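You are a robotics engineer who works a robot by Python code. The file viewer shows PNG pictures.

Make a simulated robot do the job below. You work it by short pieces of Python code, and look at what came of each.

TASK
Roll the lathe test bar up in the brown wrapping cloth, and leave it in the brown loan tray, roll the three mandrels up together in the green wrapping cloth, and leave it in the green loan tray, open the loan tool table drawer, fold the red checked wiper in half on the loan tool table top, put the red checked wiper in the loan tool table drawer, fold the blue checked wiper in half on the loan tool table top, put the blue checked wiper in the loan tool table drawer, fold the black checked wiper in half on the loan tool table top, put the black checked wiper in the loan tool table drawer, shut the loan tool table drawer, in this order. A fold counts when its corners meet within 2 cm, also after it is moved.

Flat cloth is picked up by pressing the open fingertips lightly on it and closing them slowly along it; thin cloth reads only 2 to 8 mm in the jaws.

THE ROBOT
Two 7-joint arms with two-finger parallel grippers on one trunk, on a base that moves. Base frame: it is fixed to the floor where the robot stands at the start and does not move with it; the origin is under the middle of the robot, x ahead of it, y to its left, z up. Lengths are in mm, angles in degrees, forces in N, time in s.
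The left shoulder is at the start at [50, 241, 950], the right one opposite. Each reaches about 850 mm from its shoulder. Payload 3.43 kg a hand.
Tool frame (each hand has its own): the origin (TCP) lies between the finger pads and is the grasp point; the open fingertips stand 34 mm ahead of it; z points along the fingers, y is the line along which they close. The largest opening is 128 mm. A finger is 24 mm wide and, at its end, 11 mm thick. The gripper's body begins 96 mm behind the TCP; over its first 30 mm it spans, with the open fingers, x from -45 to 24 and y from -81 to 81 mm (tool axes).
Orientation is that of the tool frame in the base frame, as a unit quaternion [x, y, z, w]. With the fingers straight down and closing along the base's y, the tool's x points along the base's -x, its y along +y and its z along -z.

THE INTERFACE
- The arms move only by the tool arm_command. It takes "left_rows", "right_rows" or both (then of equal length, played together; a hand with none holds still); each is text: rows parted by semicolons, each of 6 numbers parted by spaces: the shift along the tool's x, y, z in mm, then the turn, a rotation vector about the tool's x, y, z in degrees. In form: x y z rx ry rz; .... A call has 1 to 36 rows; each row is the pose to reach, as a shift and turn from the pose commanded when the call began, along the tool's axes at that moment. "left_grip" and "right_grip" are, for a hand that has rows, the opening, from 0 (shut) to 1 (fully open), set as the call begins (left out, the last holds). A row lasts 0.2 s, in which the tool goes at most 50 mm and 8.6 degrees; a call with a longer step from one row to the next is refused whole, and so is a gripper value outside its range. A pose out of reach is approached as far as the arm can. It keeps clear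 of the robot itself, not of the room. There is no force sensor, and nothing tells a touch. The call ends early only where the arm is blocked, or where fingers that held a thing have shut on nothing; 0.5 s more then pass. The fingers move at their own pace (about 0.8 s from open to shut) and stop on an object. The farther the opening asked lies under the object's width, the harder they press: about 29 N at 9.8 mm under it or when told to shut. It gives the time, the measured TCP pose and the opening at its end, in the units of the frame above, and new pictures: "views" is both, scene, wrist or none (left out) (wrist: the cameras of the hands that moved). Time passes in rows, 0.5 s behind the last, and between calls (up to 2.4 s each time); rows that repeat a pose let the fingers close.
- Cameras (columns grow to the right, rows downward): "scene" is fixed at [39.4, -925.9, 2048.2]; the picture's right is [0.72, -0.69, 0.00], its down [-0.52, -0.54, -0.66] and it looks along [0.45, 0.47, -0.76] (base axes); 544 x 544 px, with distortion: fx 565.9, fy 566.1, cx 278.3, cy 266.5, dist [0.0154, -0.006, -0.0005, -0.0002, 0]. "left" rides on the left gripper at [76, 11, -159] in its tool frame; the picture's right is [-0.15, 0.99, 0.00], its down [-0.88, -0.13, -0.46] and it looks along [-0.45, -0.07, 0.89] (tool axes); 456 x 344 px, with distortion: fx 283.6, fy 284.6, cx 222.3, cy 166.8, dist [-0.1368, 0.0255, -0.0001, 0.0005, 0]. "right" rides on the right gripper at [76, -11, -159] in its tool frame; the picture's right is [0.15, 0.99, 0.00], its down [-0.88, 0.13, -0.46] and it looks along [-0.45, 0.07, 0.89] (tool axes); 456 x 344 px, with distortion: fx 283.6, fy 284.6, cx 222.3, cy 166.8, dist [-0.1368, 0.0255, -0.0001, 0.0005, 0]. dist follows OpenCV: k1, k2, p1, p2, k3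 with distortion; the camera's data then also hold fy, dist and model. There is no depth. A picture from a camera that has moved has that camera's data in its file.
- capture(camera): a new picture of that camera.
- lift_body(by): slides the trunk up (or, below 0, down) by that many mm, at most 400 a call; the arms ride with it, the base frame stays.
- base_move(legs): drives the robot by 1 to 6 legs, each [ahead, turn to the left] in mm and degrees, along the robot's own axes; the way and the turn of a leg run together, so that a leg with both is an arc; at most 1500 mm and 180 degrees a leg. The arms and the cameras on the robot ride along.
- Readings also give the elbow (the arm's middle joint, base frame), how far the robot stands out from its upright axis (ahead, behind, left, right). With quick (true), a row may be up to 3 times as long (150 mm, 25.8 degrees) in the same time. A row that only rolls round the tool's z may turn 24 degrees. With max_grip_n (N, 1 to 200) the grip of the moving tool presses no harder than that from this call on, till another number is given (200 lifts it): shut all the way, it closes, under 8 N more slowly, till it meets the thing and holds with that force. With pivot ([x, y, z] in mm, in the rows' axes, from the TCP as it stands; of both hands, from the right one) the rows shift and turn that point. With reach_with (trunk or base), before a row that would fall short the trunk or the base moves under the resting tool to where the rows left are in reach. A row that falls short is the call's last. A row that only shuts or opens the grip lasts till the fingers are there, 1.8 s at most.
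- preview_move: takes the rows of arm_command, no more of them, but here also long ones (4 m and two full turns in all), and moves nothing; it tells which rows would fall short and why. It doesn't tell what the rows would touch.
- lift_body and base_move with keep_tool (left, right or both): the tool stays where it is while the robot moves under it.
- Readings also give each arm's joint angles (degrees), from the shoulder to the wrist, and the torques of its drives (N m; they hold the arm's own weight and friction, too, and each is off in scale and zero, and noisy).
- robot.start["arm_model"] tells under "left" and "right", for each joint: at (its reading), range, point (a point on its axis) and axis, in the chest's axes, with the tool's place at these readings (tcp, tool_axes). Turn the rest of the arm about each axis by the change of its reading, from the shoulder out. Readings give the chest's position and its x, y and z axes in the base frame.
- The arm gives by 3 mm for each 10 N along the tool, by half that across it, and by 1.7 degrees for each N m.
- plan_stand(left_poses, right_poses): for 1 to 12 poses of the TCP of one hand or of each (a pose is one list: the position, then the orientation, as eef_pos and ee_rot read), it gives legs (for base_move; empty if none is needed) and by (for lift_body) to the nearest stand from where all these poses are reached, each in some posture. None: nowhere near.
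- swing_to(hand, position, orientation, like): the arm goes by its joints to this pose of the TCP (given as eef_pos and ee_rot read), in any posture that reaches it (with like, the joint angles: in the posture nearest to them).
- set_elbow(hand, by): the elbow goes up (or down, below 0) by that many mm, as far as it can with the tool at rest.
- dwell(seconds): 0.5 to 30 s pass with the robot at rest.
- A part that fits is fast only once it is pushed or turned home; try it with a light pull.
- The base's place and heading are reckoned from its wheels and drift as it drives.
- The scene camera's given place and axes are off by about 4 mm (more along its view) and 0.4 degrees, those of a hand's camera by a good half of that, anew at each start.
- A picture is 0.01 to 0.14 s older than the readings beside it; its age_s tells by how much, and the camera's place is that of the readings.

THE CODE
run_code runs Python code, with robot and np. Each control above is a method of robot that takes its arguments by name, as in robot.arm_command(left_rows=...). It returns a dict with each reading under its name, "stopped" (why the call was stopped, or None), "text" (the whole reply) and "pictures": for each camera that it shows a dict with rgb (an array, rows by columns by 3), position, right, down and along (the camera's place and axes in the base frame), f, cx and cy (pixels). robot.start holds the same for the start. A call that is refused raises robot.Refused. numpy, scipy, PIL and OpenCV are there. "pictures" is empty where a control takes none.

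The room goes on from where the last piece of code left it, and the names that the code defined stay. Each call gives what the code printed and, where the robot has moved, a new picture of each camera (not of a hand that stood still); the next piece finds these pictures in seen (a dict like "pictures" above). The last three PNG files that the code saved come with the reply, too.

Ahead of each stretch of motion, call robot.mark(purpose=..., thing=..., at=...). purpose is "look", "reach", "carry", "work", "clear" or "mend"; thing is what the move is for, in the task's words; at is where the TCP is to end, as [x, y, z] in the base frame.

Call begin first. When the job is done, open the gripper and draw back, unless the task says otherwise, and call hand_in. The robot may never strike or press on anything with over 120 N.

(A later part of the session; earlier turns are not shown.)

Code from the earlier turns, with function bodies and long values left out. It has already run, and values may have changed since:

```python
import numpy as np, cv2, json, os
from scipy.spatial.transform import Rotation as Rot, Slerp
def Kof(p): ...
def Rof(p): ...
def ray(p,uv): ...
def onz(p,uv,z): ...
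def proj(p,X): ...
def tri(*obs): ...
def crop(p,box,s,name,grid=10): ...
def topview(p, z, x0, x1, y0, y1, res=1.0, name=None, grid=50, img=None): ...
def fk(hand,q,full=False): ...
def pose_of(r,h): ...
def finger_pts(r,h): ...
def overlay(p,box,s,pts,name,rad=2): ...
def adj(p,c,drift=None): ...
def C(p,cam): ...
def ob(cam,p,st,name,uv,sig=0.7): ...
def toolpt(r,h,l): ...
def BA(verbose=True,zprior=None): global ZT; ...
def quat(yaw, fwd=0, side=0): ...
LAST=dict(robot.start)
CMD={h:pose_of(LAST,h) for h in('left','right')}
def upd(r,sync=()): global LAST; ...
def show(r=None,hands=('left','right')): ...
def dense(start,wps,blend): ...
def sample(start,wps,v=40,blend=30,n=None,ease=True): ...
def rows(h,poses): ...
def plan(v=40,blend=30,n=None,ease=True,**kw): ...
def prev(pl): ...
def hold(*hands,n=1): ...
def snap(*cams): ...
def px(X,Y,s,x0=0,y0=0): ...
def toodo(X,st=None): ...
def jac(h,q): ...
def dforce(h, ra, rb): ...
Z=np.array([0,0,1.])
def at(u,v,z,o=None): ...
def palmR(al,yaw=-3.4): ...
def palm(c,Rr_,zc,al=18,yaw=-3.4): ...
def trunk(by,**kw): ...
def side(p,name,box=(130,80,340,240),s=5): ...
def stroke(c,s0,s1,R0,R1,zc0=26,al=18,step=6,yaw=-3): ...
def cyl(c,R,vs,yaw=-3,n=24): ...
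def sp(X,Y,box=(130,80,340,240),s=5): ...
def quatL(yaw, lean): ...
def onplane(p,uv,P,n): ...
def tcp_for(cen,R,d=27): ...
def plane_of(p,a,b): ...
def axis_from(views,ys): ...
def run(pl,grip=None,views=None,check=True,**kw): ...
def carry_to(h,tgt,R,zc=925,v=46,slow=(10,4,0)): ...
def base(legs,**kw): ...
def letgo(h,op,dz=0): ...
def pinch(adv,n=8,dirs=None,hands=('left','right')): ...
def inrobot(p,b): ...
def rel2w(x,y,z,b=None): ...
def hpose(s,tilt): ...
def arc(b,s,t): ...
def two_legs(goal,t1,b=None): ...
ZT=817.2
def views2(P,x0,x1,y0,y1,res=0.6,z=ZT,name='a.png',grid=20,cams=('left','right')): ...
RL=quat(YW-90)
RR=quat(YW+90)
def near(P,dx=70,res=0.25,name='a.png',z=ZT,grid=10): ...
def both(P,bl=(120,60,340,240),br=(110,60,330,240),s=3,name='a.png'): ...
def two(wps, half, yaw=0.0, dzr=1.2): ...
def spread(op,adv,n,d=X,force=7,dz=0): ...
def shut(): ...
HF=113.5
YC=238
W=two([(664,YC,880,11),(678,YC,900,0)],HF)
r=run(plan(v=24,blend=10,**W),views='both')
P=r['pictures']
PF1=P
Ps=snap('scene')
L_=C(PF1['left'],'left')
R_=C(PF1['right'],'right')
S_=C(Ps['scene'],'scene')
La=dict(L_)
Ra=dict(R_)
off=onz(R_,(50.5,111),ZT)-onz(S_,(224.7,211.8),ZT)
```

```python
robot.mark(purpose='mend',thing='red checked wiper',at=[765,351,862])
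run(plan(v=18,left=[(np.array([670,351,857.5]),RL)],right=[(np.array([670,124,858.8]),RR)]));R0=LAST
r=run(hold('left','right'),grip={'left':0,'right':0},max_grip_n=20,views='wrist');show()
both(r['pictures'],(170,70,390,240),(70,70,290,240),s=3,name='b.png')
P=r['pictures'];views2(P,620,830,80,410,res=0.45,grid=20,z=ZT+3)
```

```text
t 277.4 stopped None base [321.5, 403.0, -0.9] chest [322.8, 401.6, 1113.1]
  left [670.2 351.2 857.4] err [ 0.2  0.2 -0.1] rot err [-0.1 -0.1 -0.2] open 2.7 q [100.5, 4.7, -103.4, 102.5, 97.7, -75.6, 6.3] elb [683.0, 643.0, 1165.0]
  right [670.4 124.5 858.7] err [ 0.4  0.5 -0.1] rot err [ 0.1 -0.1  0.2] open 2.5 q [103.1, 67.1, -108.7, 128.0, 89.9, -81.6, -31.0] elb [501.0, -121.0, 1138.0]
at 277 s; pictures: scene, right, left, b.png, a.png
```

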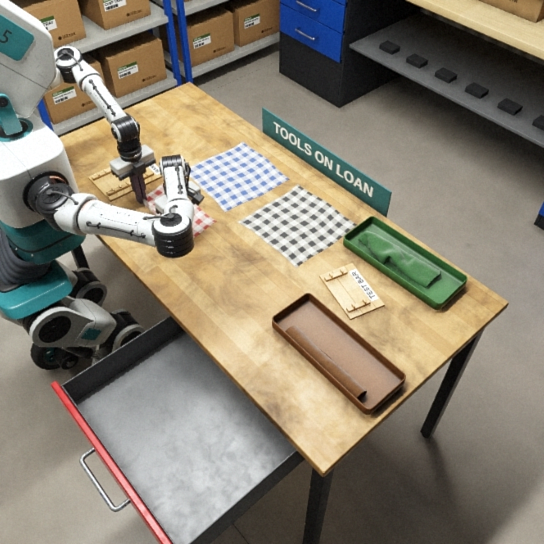

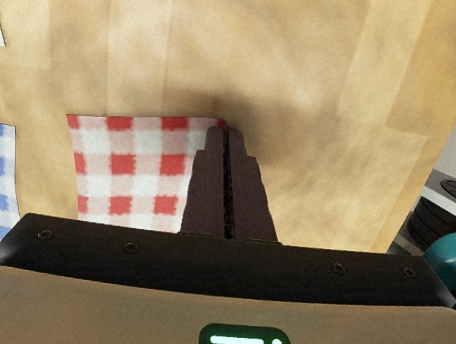

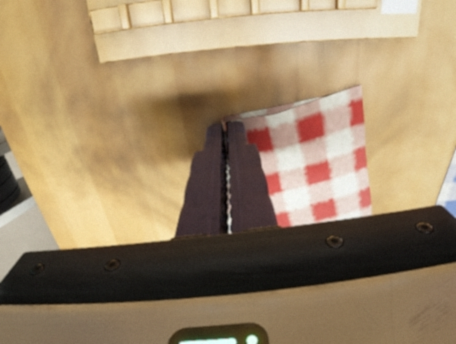

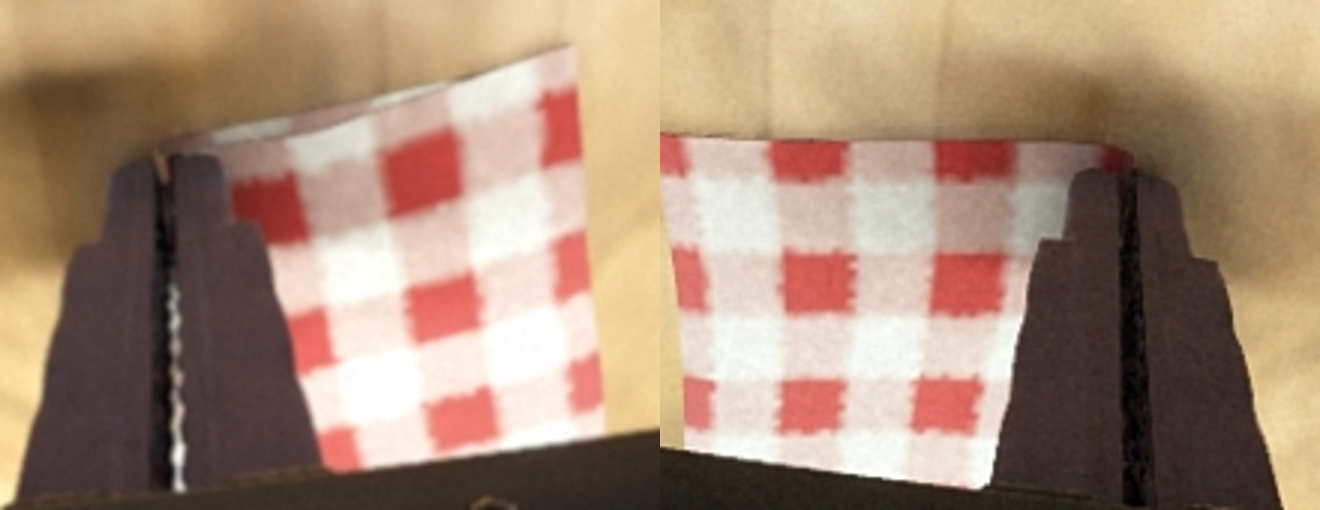

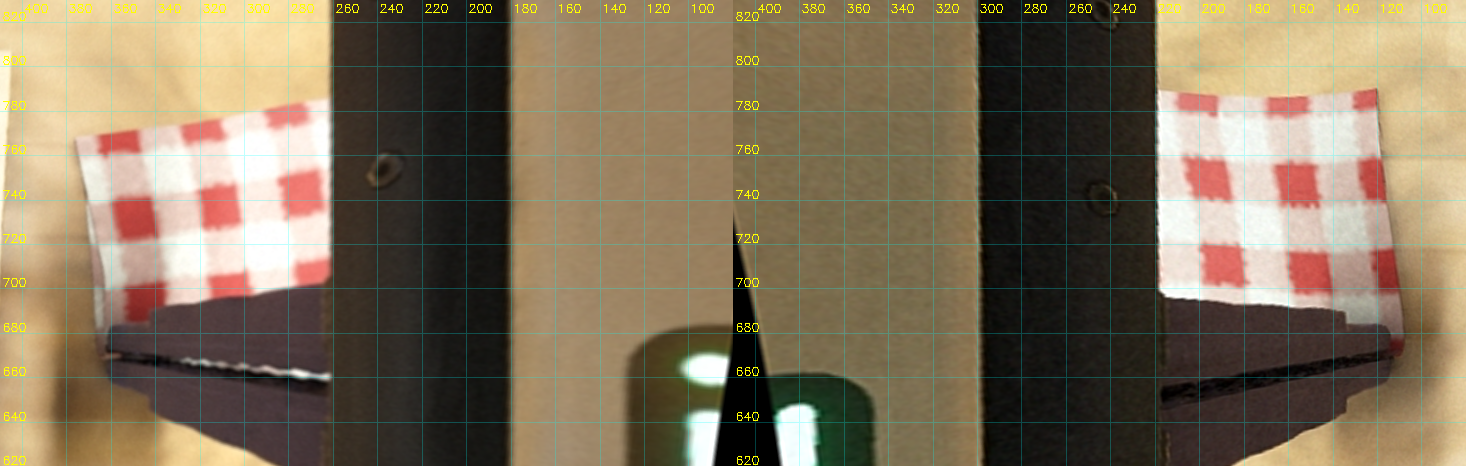

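```python
W=two([(665,YC,900,0),(640,YC,985,-4)],HF)
r1=run(plan(v=28,blend=30,**W),views='both');show()
both(r1['pictures'],(130,40,330,240),(120,40,320,240),s=3,name='b.png')
crop(r1['pictures']['scene'],(100,130,240,280),6,'c.png',grid=0)
```

```text
t 279.1 stopped None base [321.5, 403.0, -0.9] chest [323.0, 401.6, 1113.5]
  left [640.7 351.6 985.3] err [0.7 0.1 0.3] rot err [-0.   0.1 -0.1] open 2.7 q [110.4, 6.4, -89.8, 101.2, 114.4, -88.1, 5.3] elb [668.0, 652.0, 1222.0]
  right [640.3 124.7 986.7] err [0.3 0.2 0.5] rot err [0.  0.1 0.2] open 2.5 q [116.1, 67.3, -96.1, 126.8, 112.3, -100.3, -30.1] elb [490.0, -120.0, 1172.0]
at 279 s; pictures: scene, right, left, b.png, c.png
```

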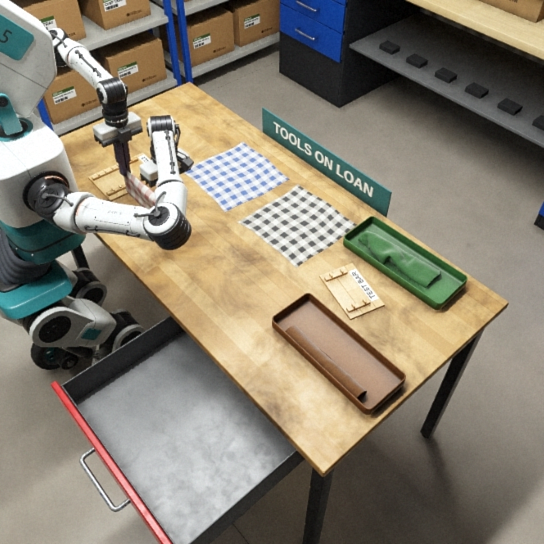

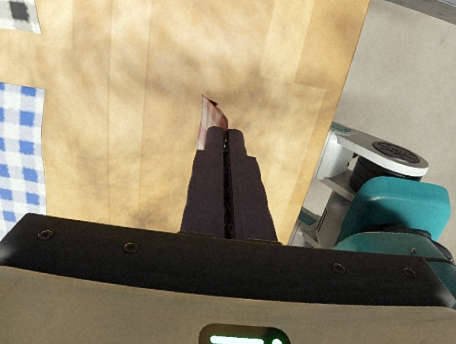

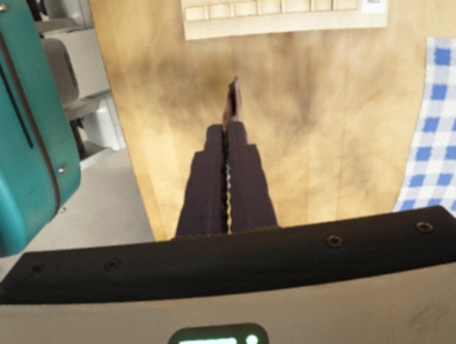

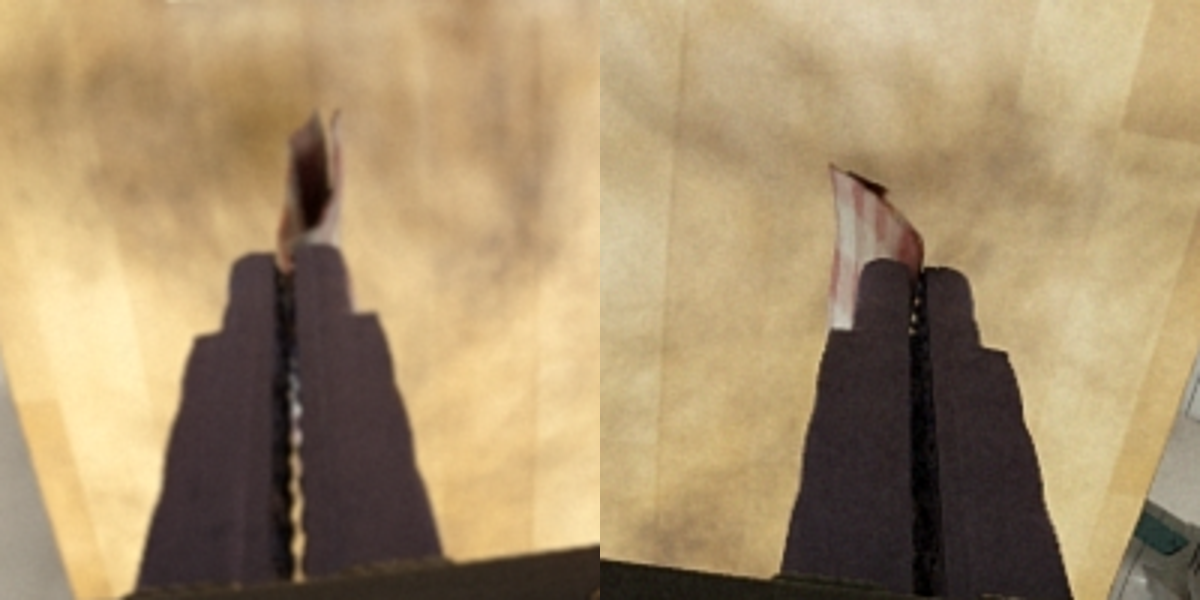

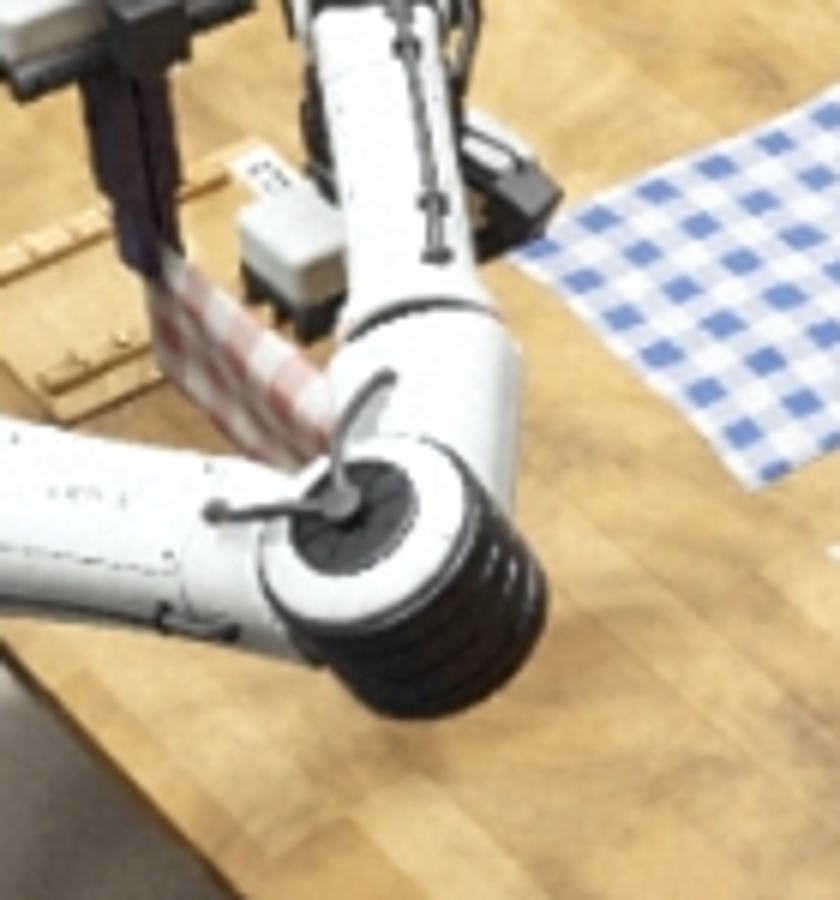

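```python
def tipw(x,y,H,ln,z0=817.):
    c=tcp_for([x,y,z0+H],quat(-90,fwd=ln),34);return (c[0],c[1],c[2],ln)
W=two([tipw(636,YC,126,-21),tipw(686,YC,100,-23),tipw(758,YC,27,-23),tipw(770,YC,11,-23)],HF)
PL=plan(v=24,blend=15,**W)
r=run(PL,views='both');show()
P=r['pictures'];views2(P,620,830,80,410,res=0.45,grid=20,z=ZT+2)
both(P,(60,70,280,240),(170,70,390,240),s=3,name='b.png')
```

```text
t 283.9 stopped None base [321.4, 403.0, -0.9] chest [322.7, 401.6, 1116.2]
  left [783.4 351.5 860.1] err [0.1 0.  0.8] rot err [-0.  -0.2 -0.1] open 2.9 q [88.7, -7.2, -97.1, 45.3, 112.3, -97.9, -36.5] elb [681.0, 579.0, 1107.0]
  right [783.5 124.4 860.9] err [ 0.2 -0.1  0.4] rot err [ 0.1 -0.3  0.1] open 2.6 q [95.4, 38.9, -106.3, 75.0, 110.1, -97.7, -56.6] elb [619.0, -24.0, 1135.0]
at 284 s; pictures: scene, right, left, a.png, b.png
```

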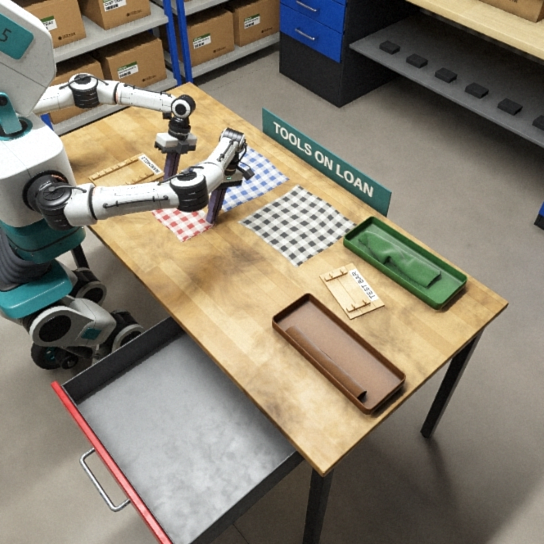

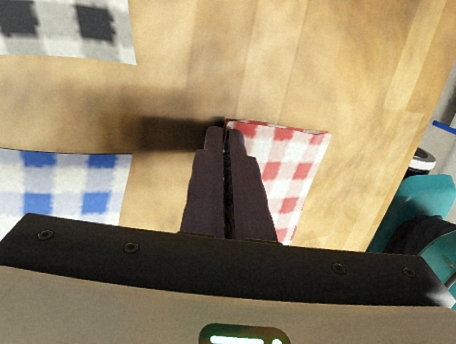

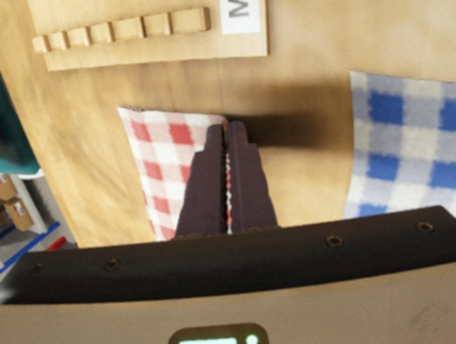

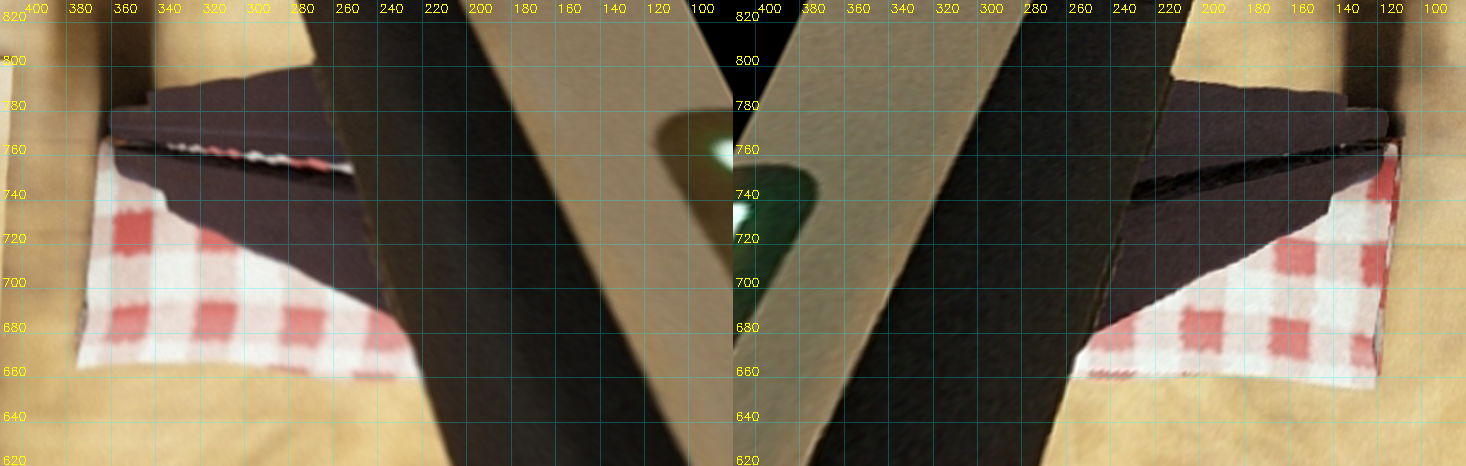

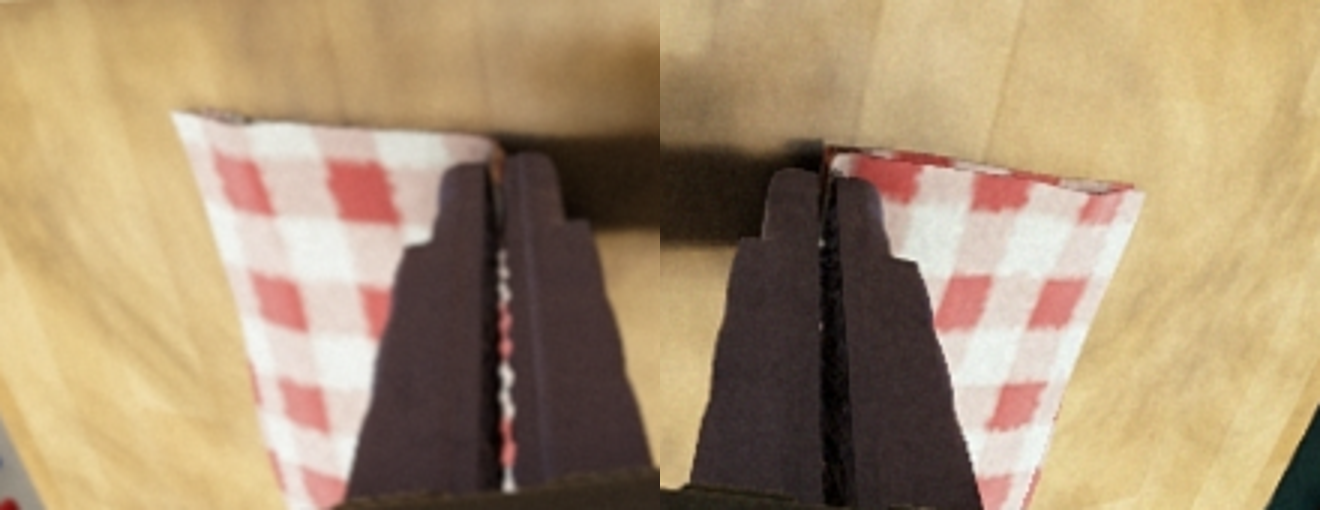

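```python
robot.mark(purpose='clear',thing='red checked wiper',at=[780,351,895])
pl={h:[(CMD[h][0]+Z*2,CMD[h][1])] for h in ('left','right')}
run(pl,grip={'left':34,'right':34},max_grip_n=200,check=False)
W=two([tipw(776,YC,28,-21),tipw(774,YC,45,-12)],HF)
r=run(plan(v=24,blend=10,**W),views='both');show()
P=r['pictures'];views2(P,620,830,80,410,res=0.45,grid=20,z=ZT+2)
both(P,(70,70,290,240),(170,70,390,240),s=3,name='b.png')
```

```text
t 286.5 stopped None base [321.5, 403.0, -0.9] chest [322.9, 401.6, 1114.7]
  left [781.5 351.6 894.8] err [ 0.4  0.1 -0.5] rot err [-0.1 -0.2 -0.2] open 33.8 q [96.6, -0.6, -98.4, 64.3, 110.2, -90.2, -25.7] elb [684.0, 615.0, 1147.0]
  right [781.1 124.8 896.4] err [ 0.   0.3 -0.1] rot err [0.  0.2 0.2] open 33.5 q [101.2, 46.2, -104.1, 88.9, 105.8, -93.6, -49.8] elb [591.0, -54.0, 1154.0]
at 286 s; pictures: scene, right, left, a.png, b.png
```

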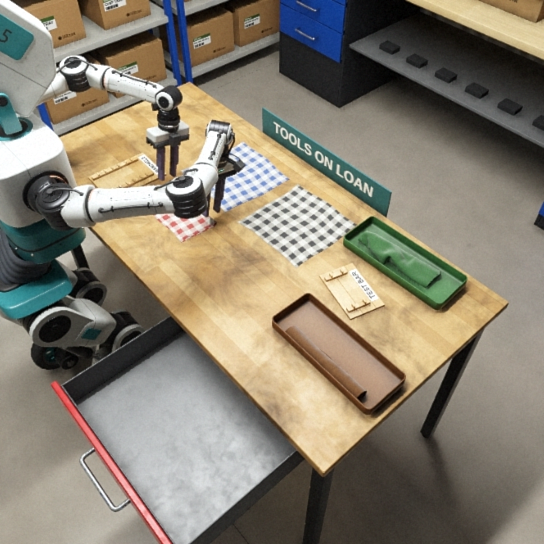

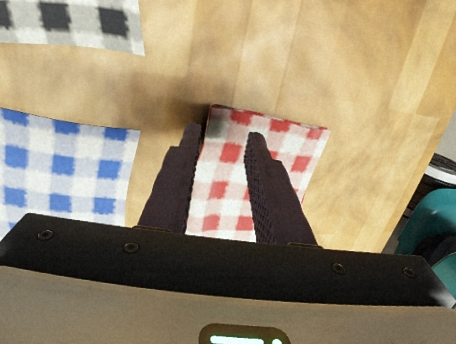

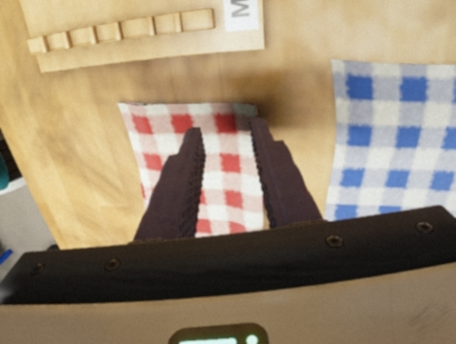

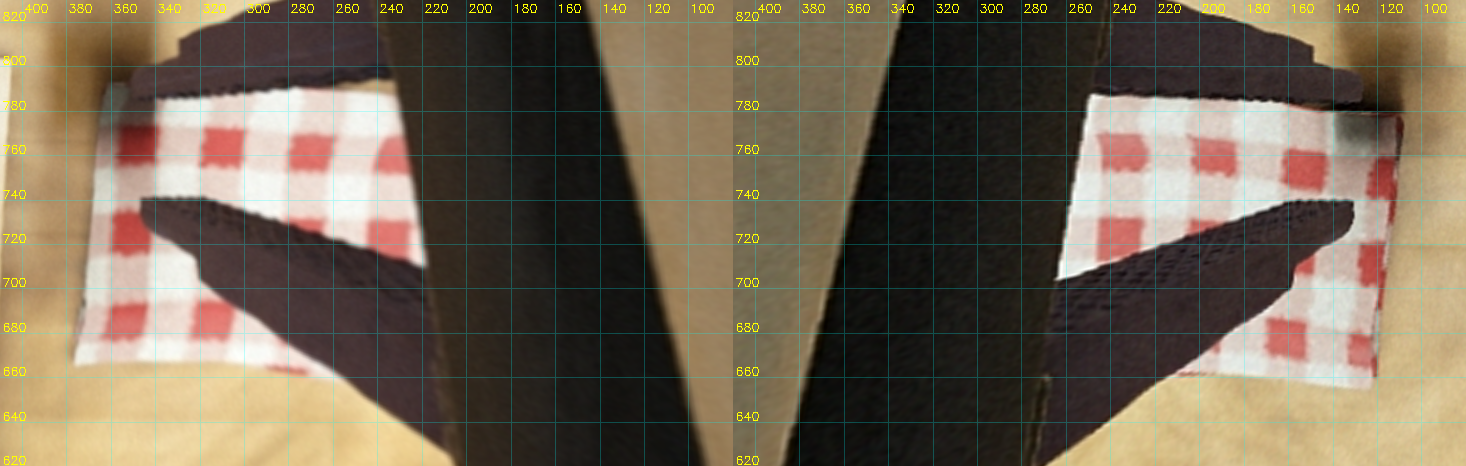

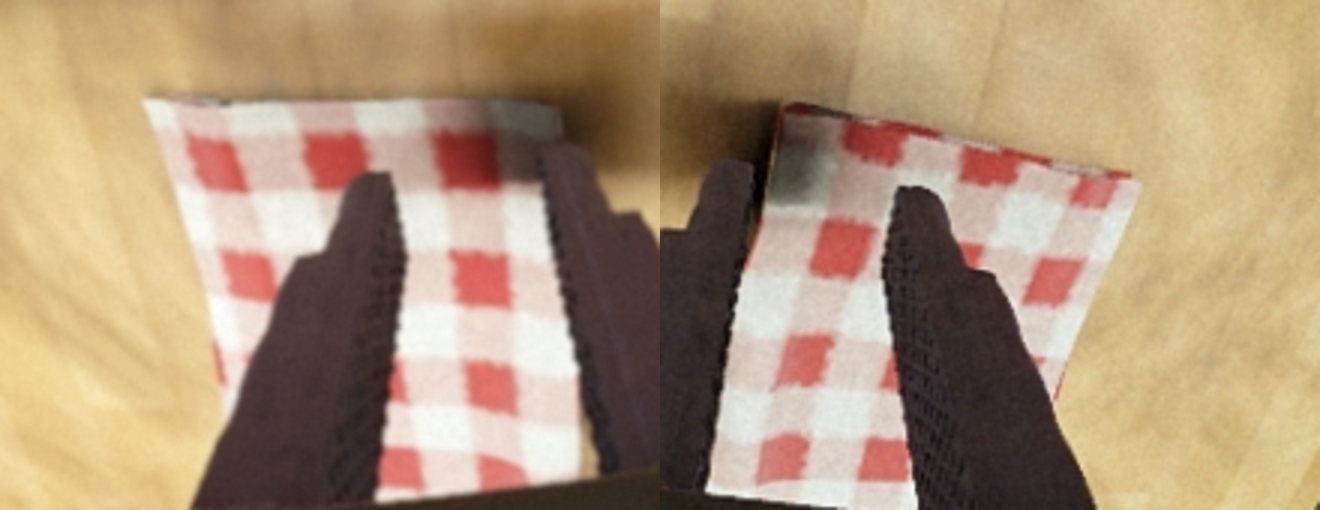

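```python
def tipp(h,x,y,H,ln,yaw=0.0,z0=817.):
    R=Rot.from_euler('z',yaw,degrees=True)*quat(-90 if h=='left' else 90,fwd=ln)
    return (tcp_for([x,y,z0+H+(1.2 if h=='right' else 0)],R,34),R)
robot.mark(purpose='reach',thing='red checked wiper',at=tipp('left',776,351,9,-25)[0].tolist())
pl=plan(v=22,blend=8,left=[tipp('left',784,351,28,-24),tipp('left',778,351,12.5,-25)],right=[tipp('right',771,124,28,-24),tipp('right',765,124,12.5,-25)])
r=run(pl,views='wrist');R0=LAST;show()
both(r['pictures'],(130,70,330,240),(130,70,330,240),s=3,name='b.png')
```

```text
t 288.0 stopped None base [321.5, 403.0, -0.9] chest [322.4, 401.6, 1112.3]
  left [793.7 351.2 862.1] err [1.3 0.2 1.8] rot err [-0.1 -0.1 -0.1] open 33.8 q [88.7, -11.5, -98.0, 34.9, 114.0, -101.5, -42.0] elb [675.0, 556.0, 1103.0]
  right [779.8 124.2 863.3] err [0.4 0.2 1.8] rot err [-0.1 -0.1  0.1] open 33.3 q [96.5, 37.8, -107.8, 73.5, 112.3, -99.3, -57.3] elb [622.0, -19.0, 1135.0]
at 288 s; pictures: scene, right, left, b.png
```

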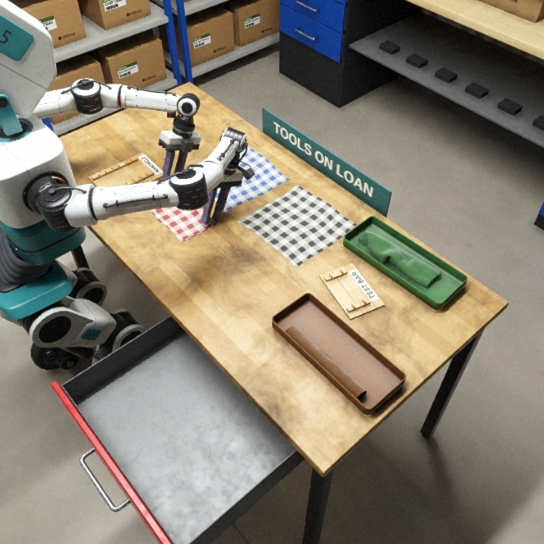

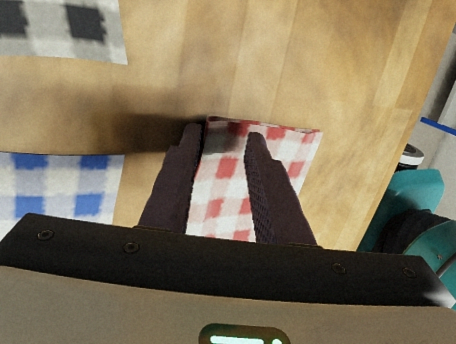

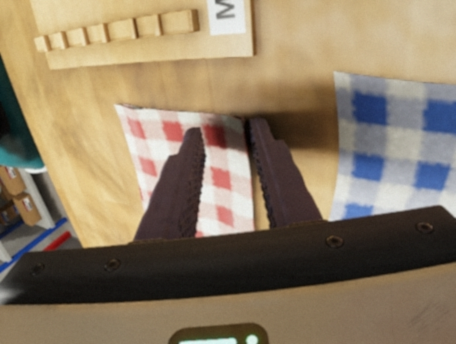

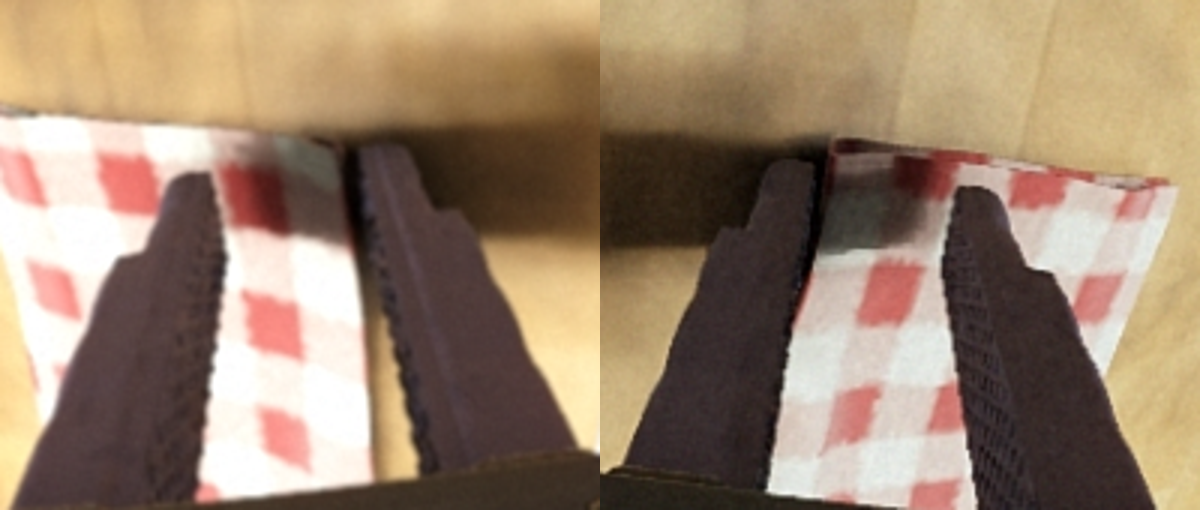

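```python
run(hold('left','right'),grip={'left':17,'right':17},max_grip_n=20,check=False)
pl={'left':[tipp('left',775,351,9,-25)],'right':[tipp('right',762,124,9,-25)]}
r=run(pl,grip={'left':0,'right':0},max_grip_n=20,check=False)
r=run(hold('left','right'),grip={'left':0,'right':0},max_grip_n=20,check=False,views='wrist') if max(LAST['left_opening'],LAST['right_opening'])>4 else r
show();P=snap('left','right')
both(P,(100,70,300,240),(150,70,350,240),s=3,name='b.png')
```

```text
t 290.3 stopped None base [321.5, 403.0, -0.9] chest [322.7, 401.6, 1112.1]
  left [789.9 351.8 856.9] err [0.5 0.8 0.1] rot err [-0.  0. -0.] open 2.6 q [88.2, -10.5, -97.9, 37.0, 113.7, -100.7, -41.0] elb [676.0, 561.0, 1100.0]
  right [776.3 124.5 858.3] err [-0.1  0.5  0.3] rot err [-0.1 -0.1  0.1] open 2.3 q [96.0, 38.4, -107.8, 74.6, 112.0, -98.8, -56.8] elb [621.0, -22.0, 1133.0]
at 290 s; pictures: scene, right, left, b.png
```

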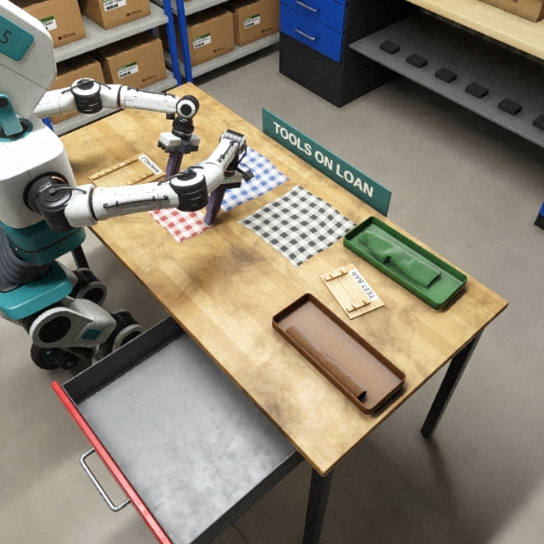

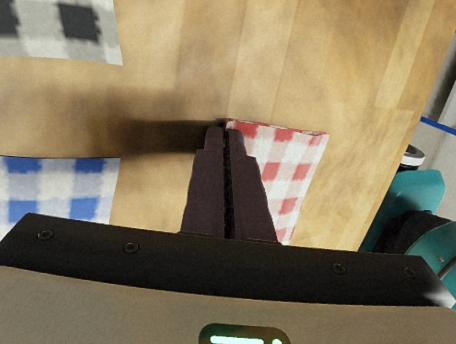

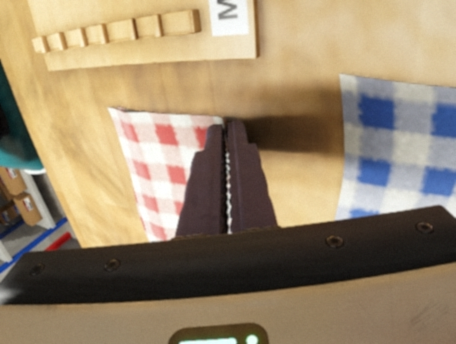

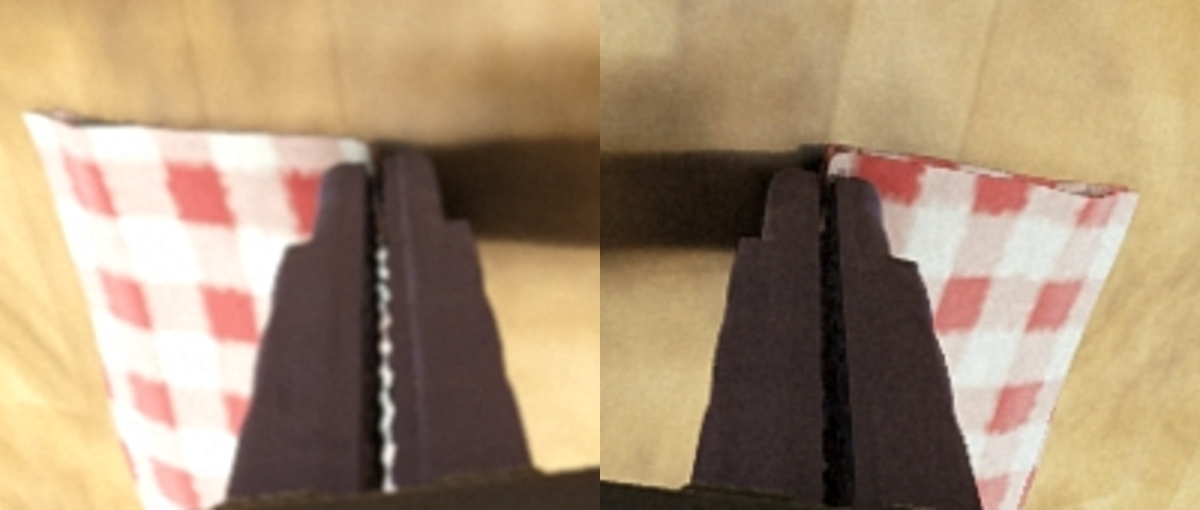

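```python
def tips(wps,half,yaw=0.0,z0=817.):
    s=Rot.from_euler('z',yaw,degrees=True).apply([0,1,0]);out={'left':[],'right':[]}
    for x,y,H,ln in wps:
        out['left'].append(tipp('left',x+s[0]*half,y+s[1]*half,H,ln,yaw,z0));out['right'].append(tipp('right',x-s[0]*half,y-s[1]*half,H,ln,yaw,z0))
    return out
robot.mark(purpose='carry',thing='red checked wiper',at=[430,-185,730])
cp=rel2w(350,100,0);print(cp)
W=tips([(745,238,70,-22),(700,245,175,-16),(cp[0],cp[1],185,-12)],HF,yaw=-0.9)
r=run(plan(v=38,blend=50,**W),views='both');show()
legs=two_legs([212,265,-91.5],-68);print(legs,arc(LAST['robot x, y, heading'],*legs[0]))
```

```text
[673.  497.5   0. ]
t 293.3 stopped None base [321.4, 403.0, -0.9] chest [322.9, 401.4, 1113.6]
  left [ 683.   611.3 1034.3] err [ 1.1  0.4 -1. ] rot err [-0.1  0.3  0.1] open 2.3 q [112.6, 49.4, -89.6, 108.6, 121.2, -107.3, -25.7] elb [580.0, 861.0, 1197.0]
  right [ 678.5  384.4 1035.7] err [ 0.2  0.5 -0.8] rot err [ 0.  -0.1  0.2] open 2.3 q [117.1, 14.6, -94.6, 92.8, 128.0, -93.9, -12.2] elb [641.0, 97.1, 1251.0]
[[-196.0, -68.0], [248.9, -22.6]] [169.9 508.7 -68.9]
at 293 s; pictures: scene, right, left
```

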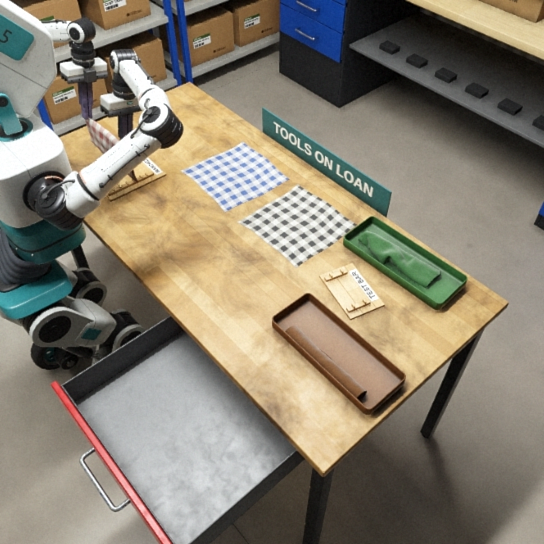

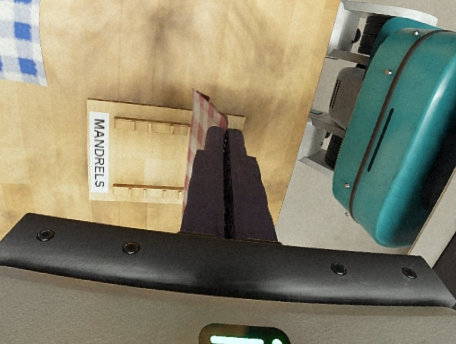

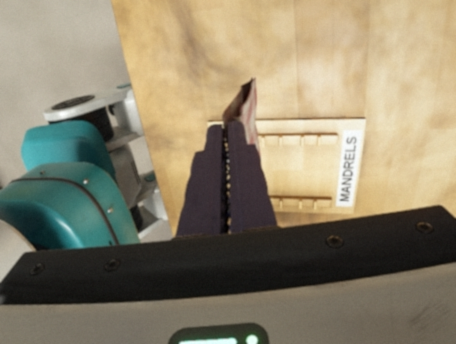

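```python
r=base(legs);print(r['text'][-160:])
PD=snap('left','right');crop(PD['left'],(0,0,456,344),2,'b.png',grid=50);crop(PD['right'],(0,0,456,344),2,'c.png',grid=50)
```

```text
t 298.8 stopped None base [213.5, 264.7, -91.4] chest [213.4, 266.0, 1113.6]
  left [ 418.3  -96.6 1034.6] err [0. 0. 0.] rot err [0. 0. 0.] open 2.3 q [112.6, 49.5, -89.3, 108.9, 121.0, -107.2, -25.6] elb [670.0, 3.0, 1197.0]
  right [ 191.   -89.4 1036.1] err [0. 0. 0.] rot err [0. 0. 0.] open 2.3 q [117.1, 14.8, -94.5, 92.9, 128.0, -93.9, -11.9] elb [-97.0, -47.0, 1251.0]
 out: [460.0, 280.0, 520.0, 360.0]
chest position: [213.4, 266.0, 1113.6]
chest axes: [[-0.0285, -0.9996, -0.0002], [0.9996, -0.0285, 0.0], [0.0, -0.0002, 1.0]]
at 299 s; pictures: scene, right, left, b.png, c.png
```

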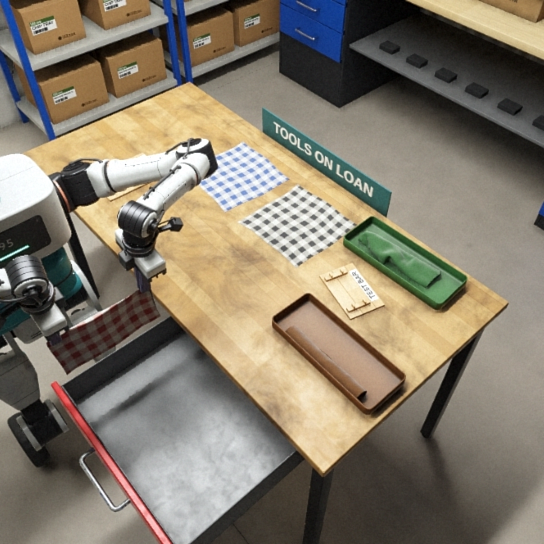

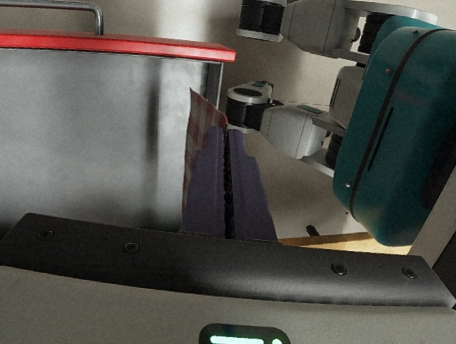

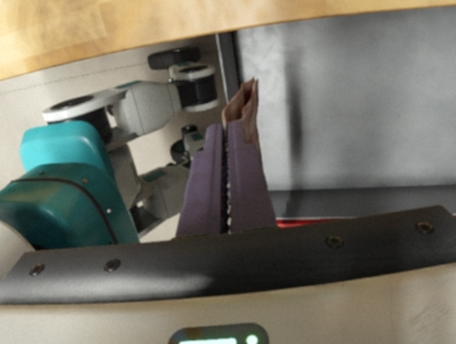

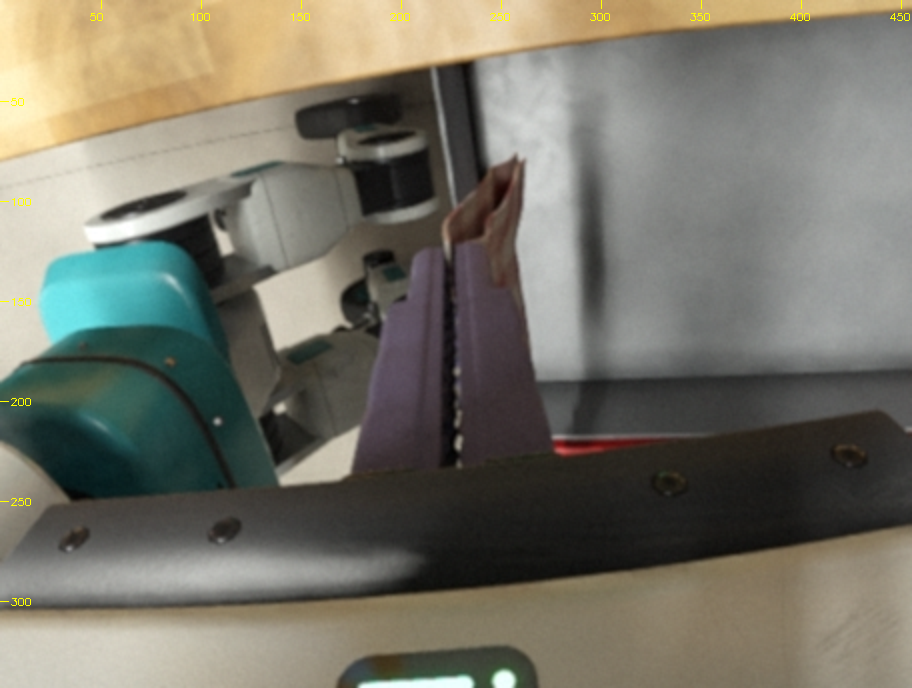

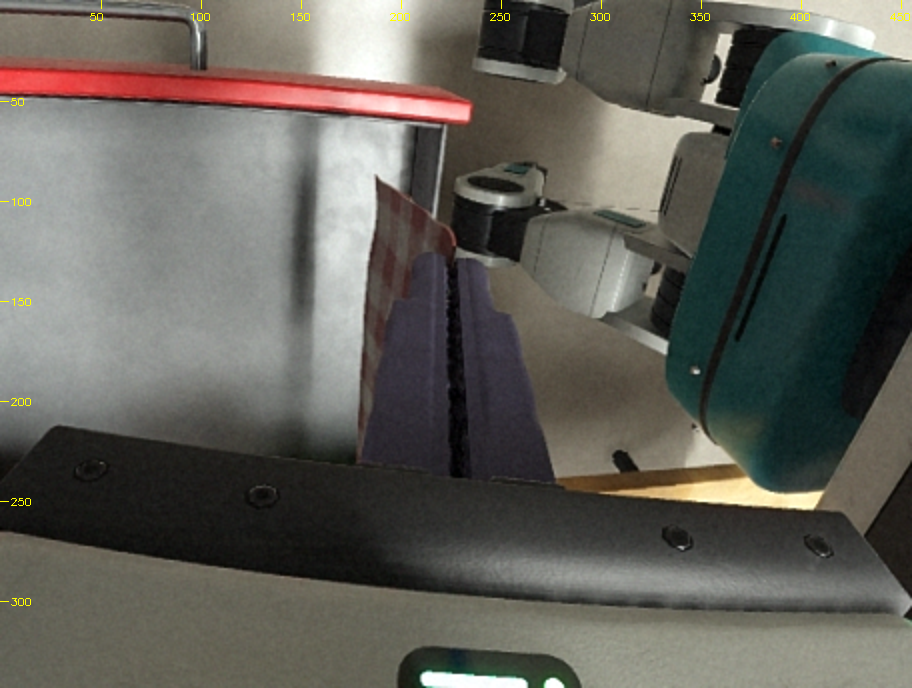

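```python
L_=C(PD['left'],'left');R_=C(PD['right'],'right')
print('near wall top',[onz(L_,uv,772)[:2].round() for uv in ((217,35),(226,100))],[onz(R_,uv,772)[:2].round() for uv in ((222,63),(218,105))])
print('near wall foot',[onz(L_,uv,673)[:2].round() for uv in ((236,32),(241,85))],[onz(R_,uv,673)[:2].round() for uv in ((208,64),(205,95))])
print('front wall top',[onz(R_,uv,772)[:2].round() for uv in ((5,49),(120,55),(220,63))],[onz(L_,uv,772)[:2].round() for uv in ((280,218),(340,218))],'foot',[onz(L_,uv,673)[:2].round() for uv in ((280,190),(450,185))])
print('table edge',[onz(L_,uv,817)[:2].round() for uv in ((5,79),(215,34),(450,6))])
for z in (875,885,895): print('hem',z,onz(L_,(260,78),z).round(),onz(R_,(188,88),z).round())
print([ (pose_of(LAST,h)[0]+pose_of(LAST,h)[1].apply([0,0,34])).round() for h in ('left','right')])
```

```text
near wall top [array([483., -40.]), array([389., -36.])] [array([164., -36.]), array([227., -35.])]
near wall foot [array([480., -49.]), array([389., -43.])] [array([181., -39.]), array([237., -39.])]
front wall top [array([ 161., -330.]), array([ 164., -179.]), array([165., -39.])] [array([165., -99.]), array([ 162., -204.])] foot [array([161., -94.]), array([ 156., -432.])]
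table edge [array([493., 332.]), array([485., -48.]), array([ 482., -318.])]
hem 875 [ 434. -104.  875.] [181. -95. 875.]
hem 885 [ 436. -105.  885.] [179. -96. 885.]
hem 895 [ 438. -106.  895.] [177. -97. 895.]
[array([ 418.,  -89., 1001.]), array([ 191.,  -82., 1003.])]
at 299 s; pictures: none, as the robot has not moved
```

```python
P=snap('left','right','scene');both(P,(170,50,330,210),(140,50,300,210),s=4,name='b.png');crop(P['scene'],(20,250,200,400),5,'c.png',grid=10)
print(C(P['left'],'left')['position'],C(P['right'],'right')['position'])
```

```text
[ 491.3 -141.9 1185.2] [ 111.8 -132.3 1188.7]
at 301 s; pictures: b.png, c.png
```

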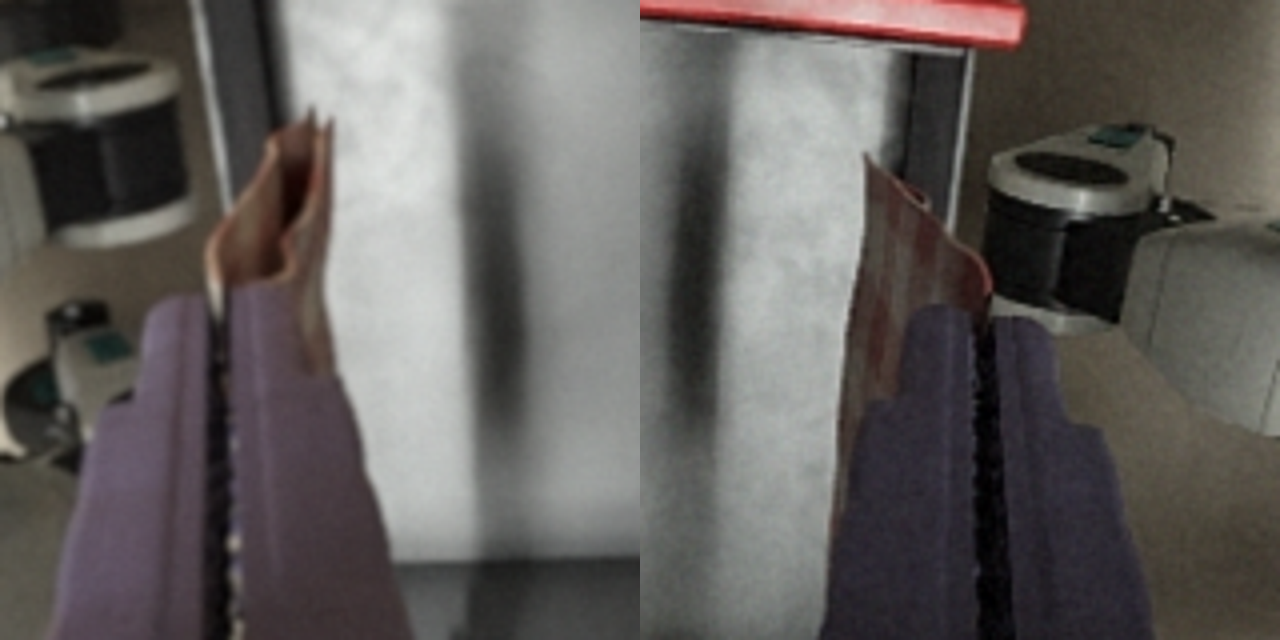

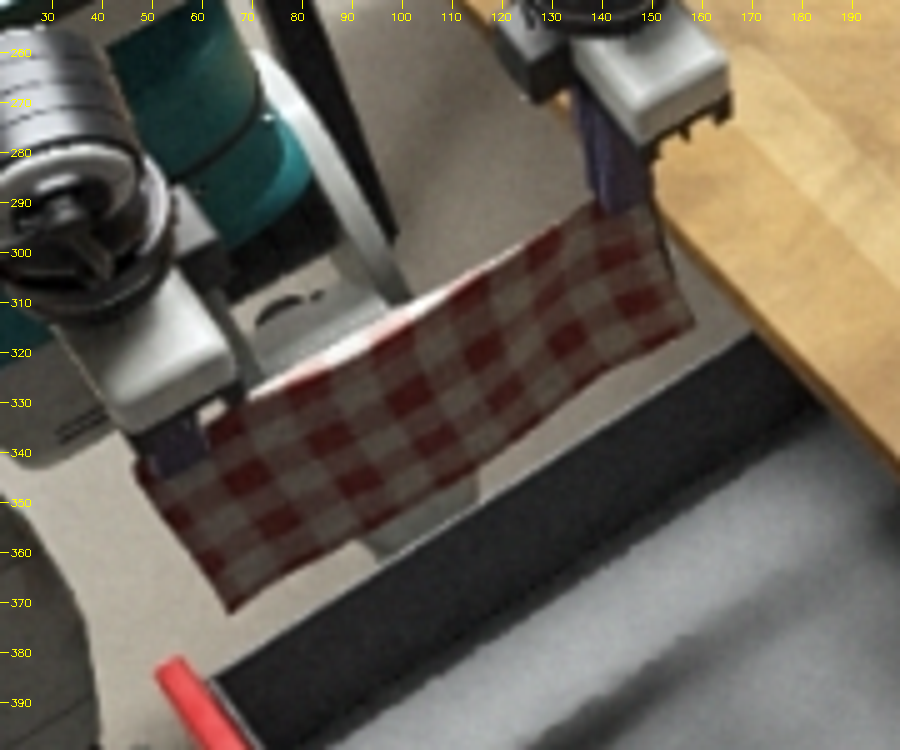

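```python
ZD=673.
W=tips([(320,-72,240,-17),(321,-62,132,-21),(320,-106,105,-22),(319,-180,52,-22),(318.5,-200,35,-22)],HF,yaw=-91,z0=ZD)
PL=plan(v=27,blend=18,**W);print([ (p[0]+p[1].apply([0,0,34])).round() for p in PL['left']])
r=run(PL,views='both');show()
P=r['pictures'];views2(P,150,490,-260,-20,res=0.5,grid=20,z=ZD+2)
both(P,(70,70,290,240),(170,70,390,240),s=3,name='b.png')
```

```text
[array([421., -87., 989.]), array([425., -83., 963.]), array([429., -78., 938.]), array([433., -74., 913.]), array([434., -72., 887.]), array([434., -69., 861.]), array([434., -67., 835.]), array([434., -67., 809.]), array([434., -86., 792.]), array([ 434., -107.,  778.]), array([ 433., -129.,  763.]), array([ 433., -150.,  748.]), array([ 433., -171.,  733.]), array([ 432., -192.,  716.]), array([ 432., -202.,  708.])]
t 304.8 stopped None base [213.6, 264.2, -91.4] chest [213.5, 265.8, 1113.9]
  left [ 431.4 -215.4  740. ] err [-0.4 -0.7  0.5] rot err [-0.2  0.1  0.1] open 2.3 q [80.3, 30.5, -103.4, 65.3, 102.7, -87.7, -56.0] elb [586.0, -67.0, 1063.0]
  right [ 204.7 -210.5  741. ] err [-0.1  0.3  0.3] rot err [-0.2  0.1 -0. ] open 2.3 q [80.1, -7.6, -109.8, 37.3, 113.8, -87.1, -48.4] elb [22.0, -78.0, 1055.0]
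at 305 s; pictures: scene, right, left, a.png, b.png
```

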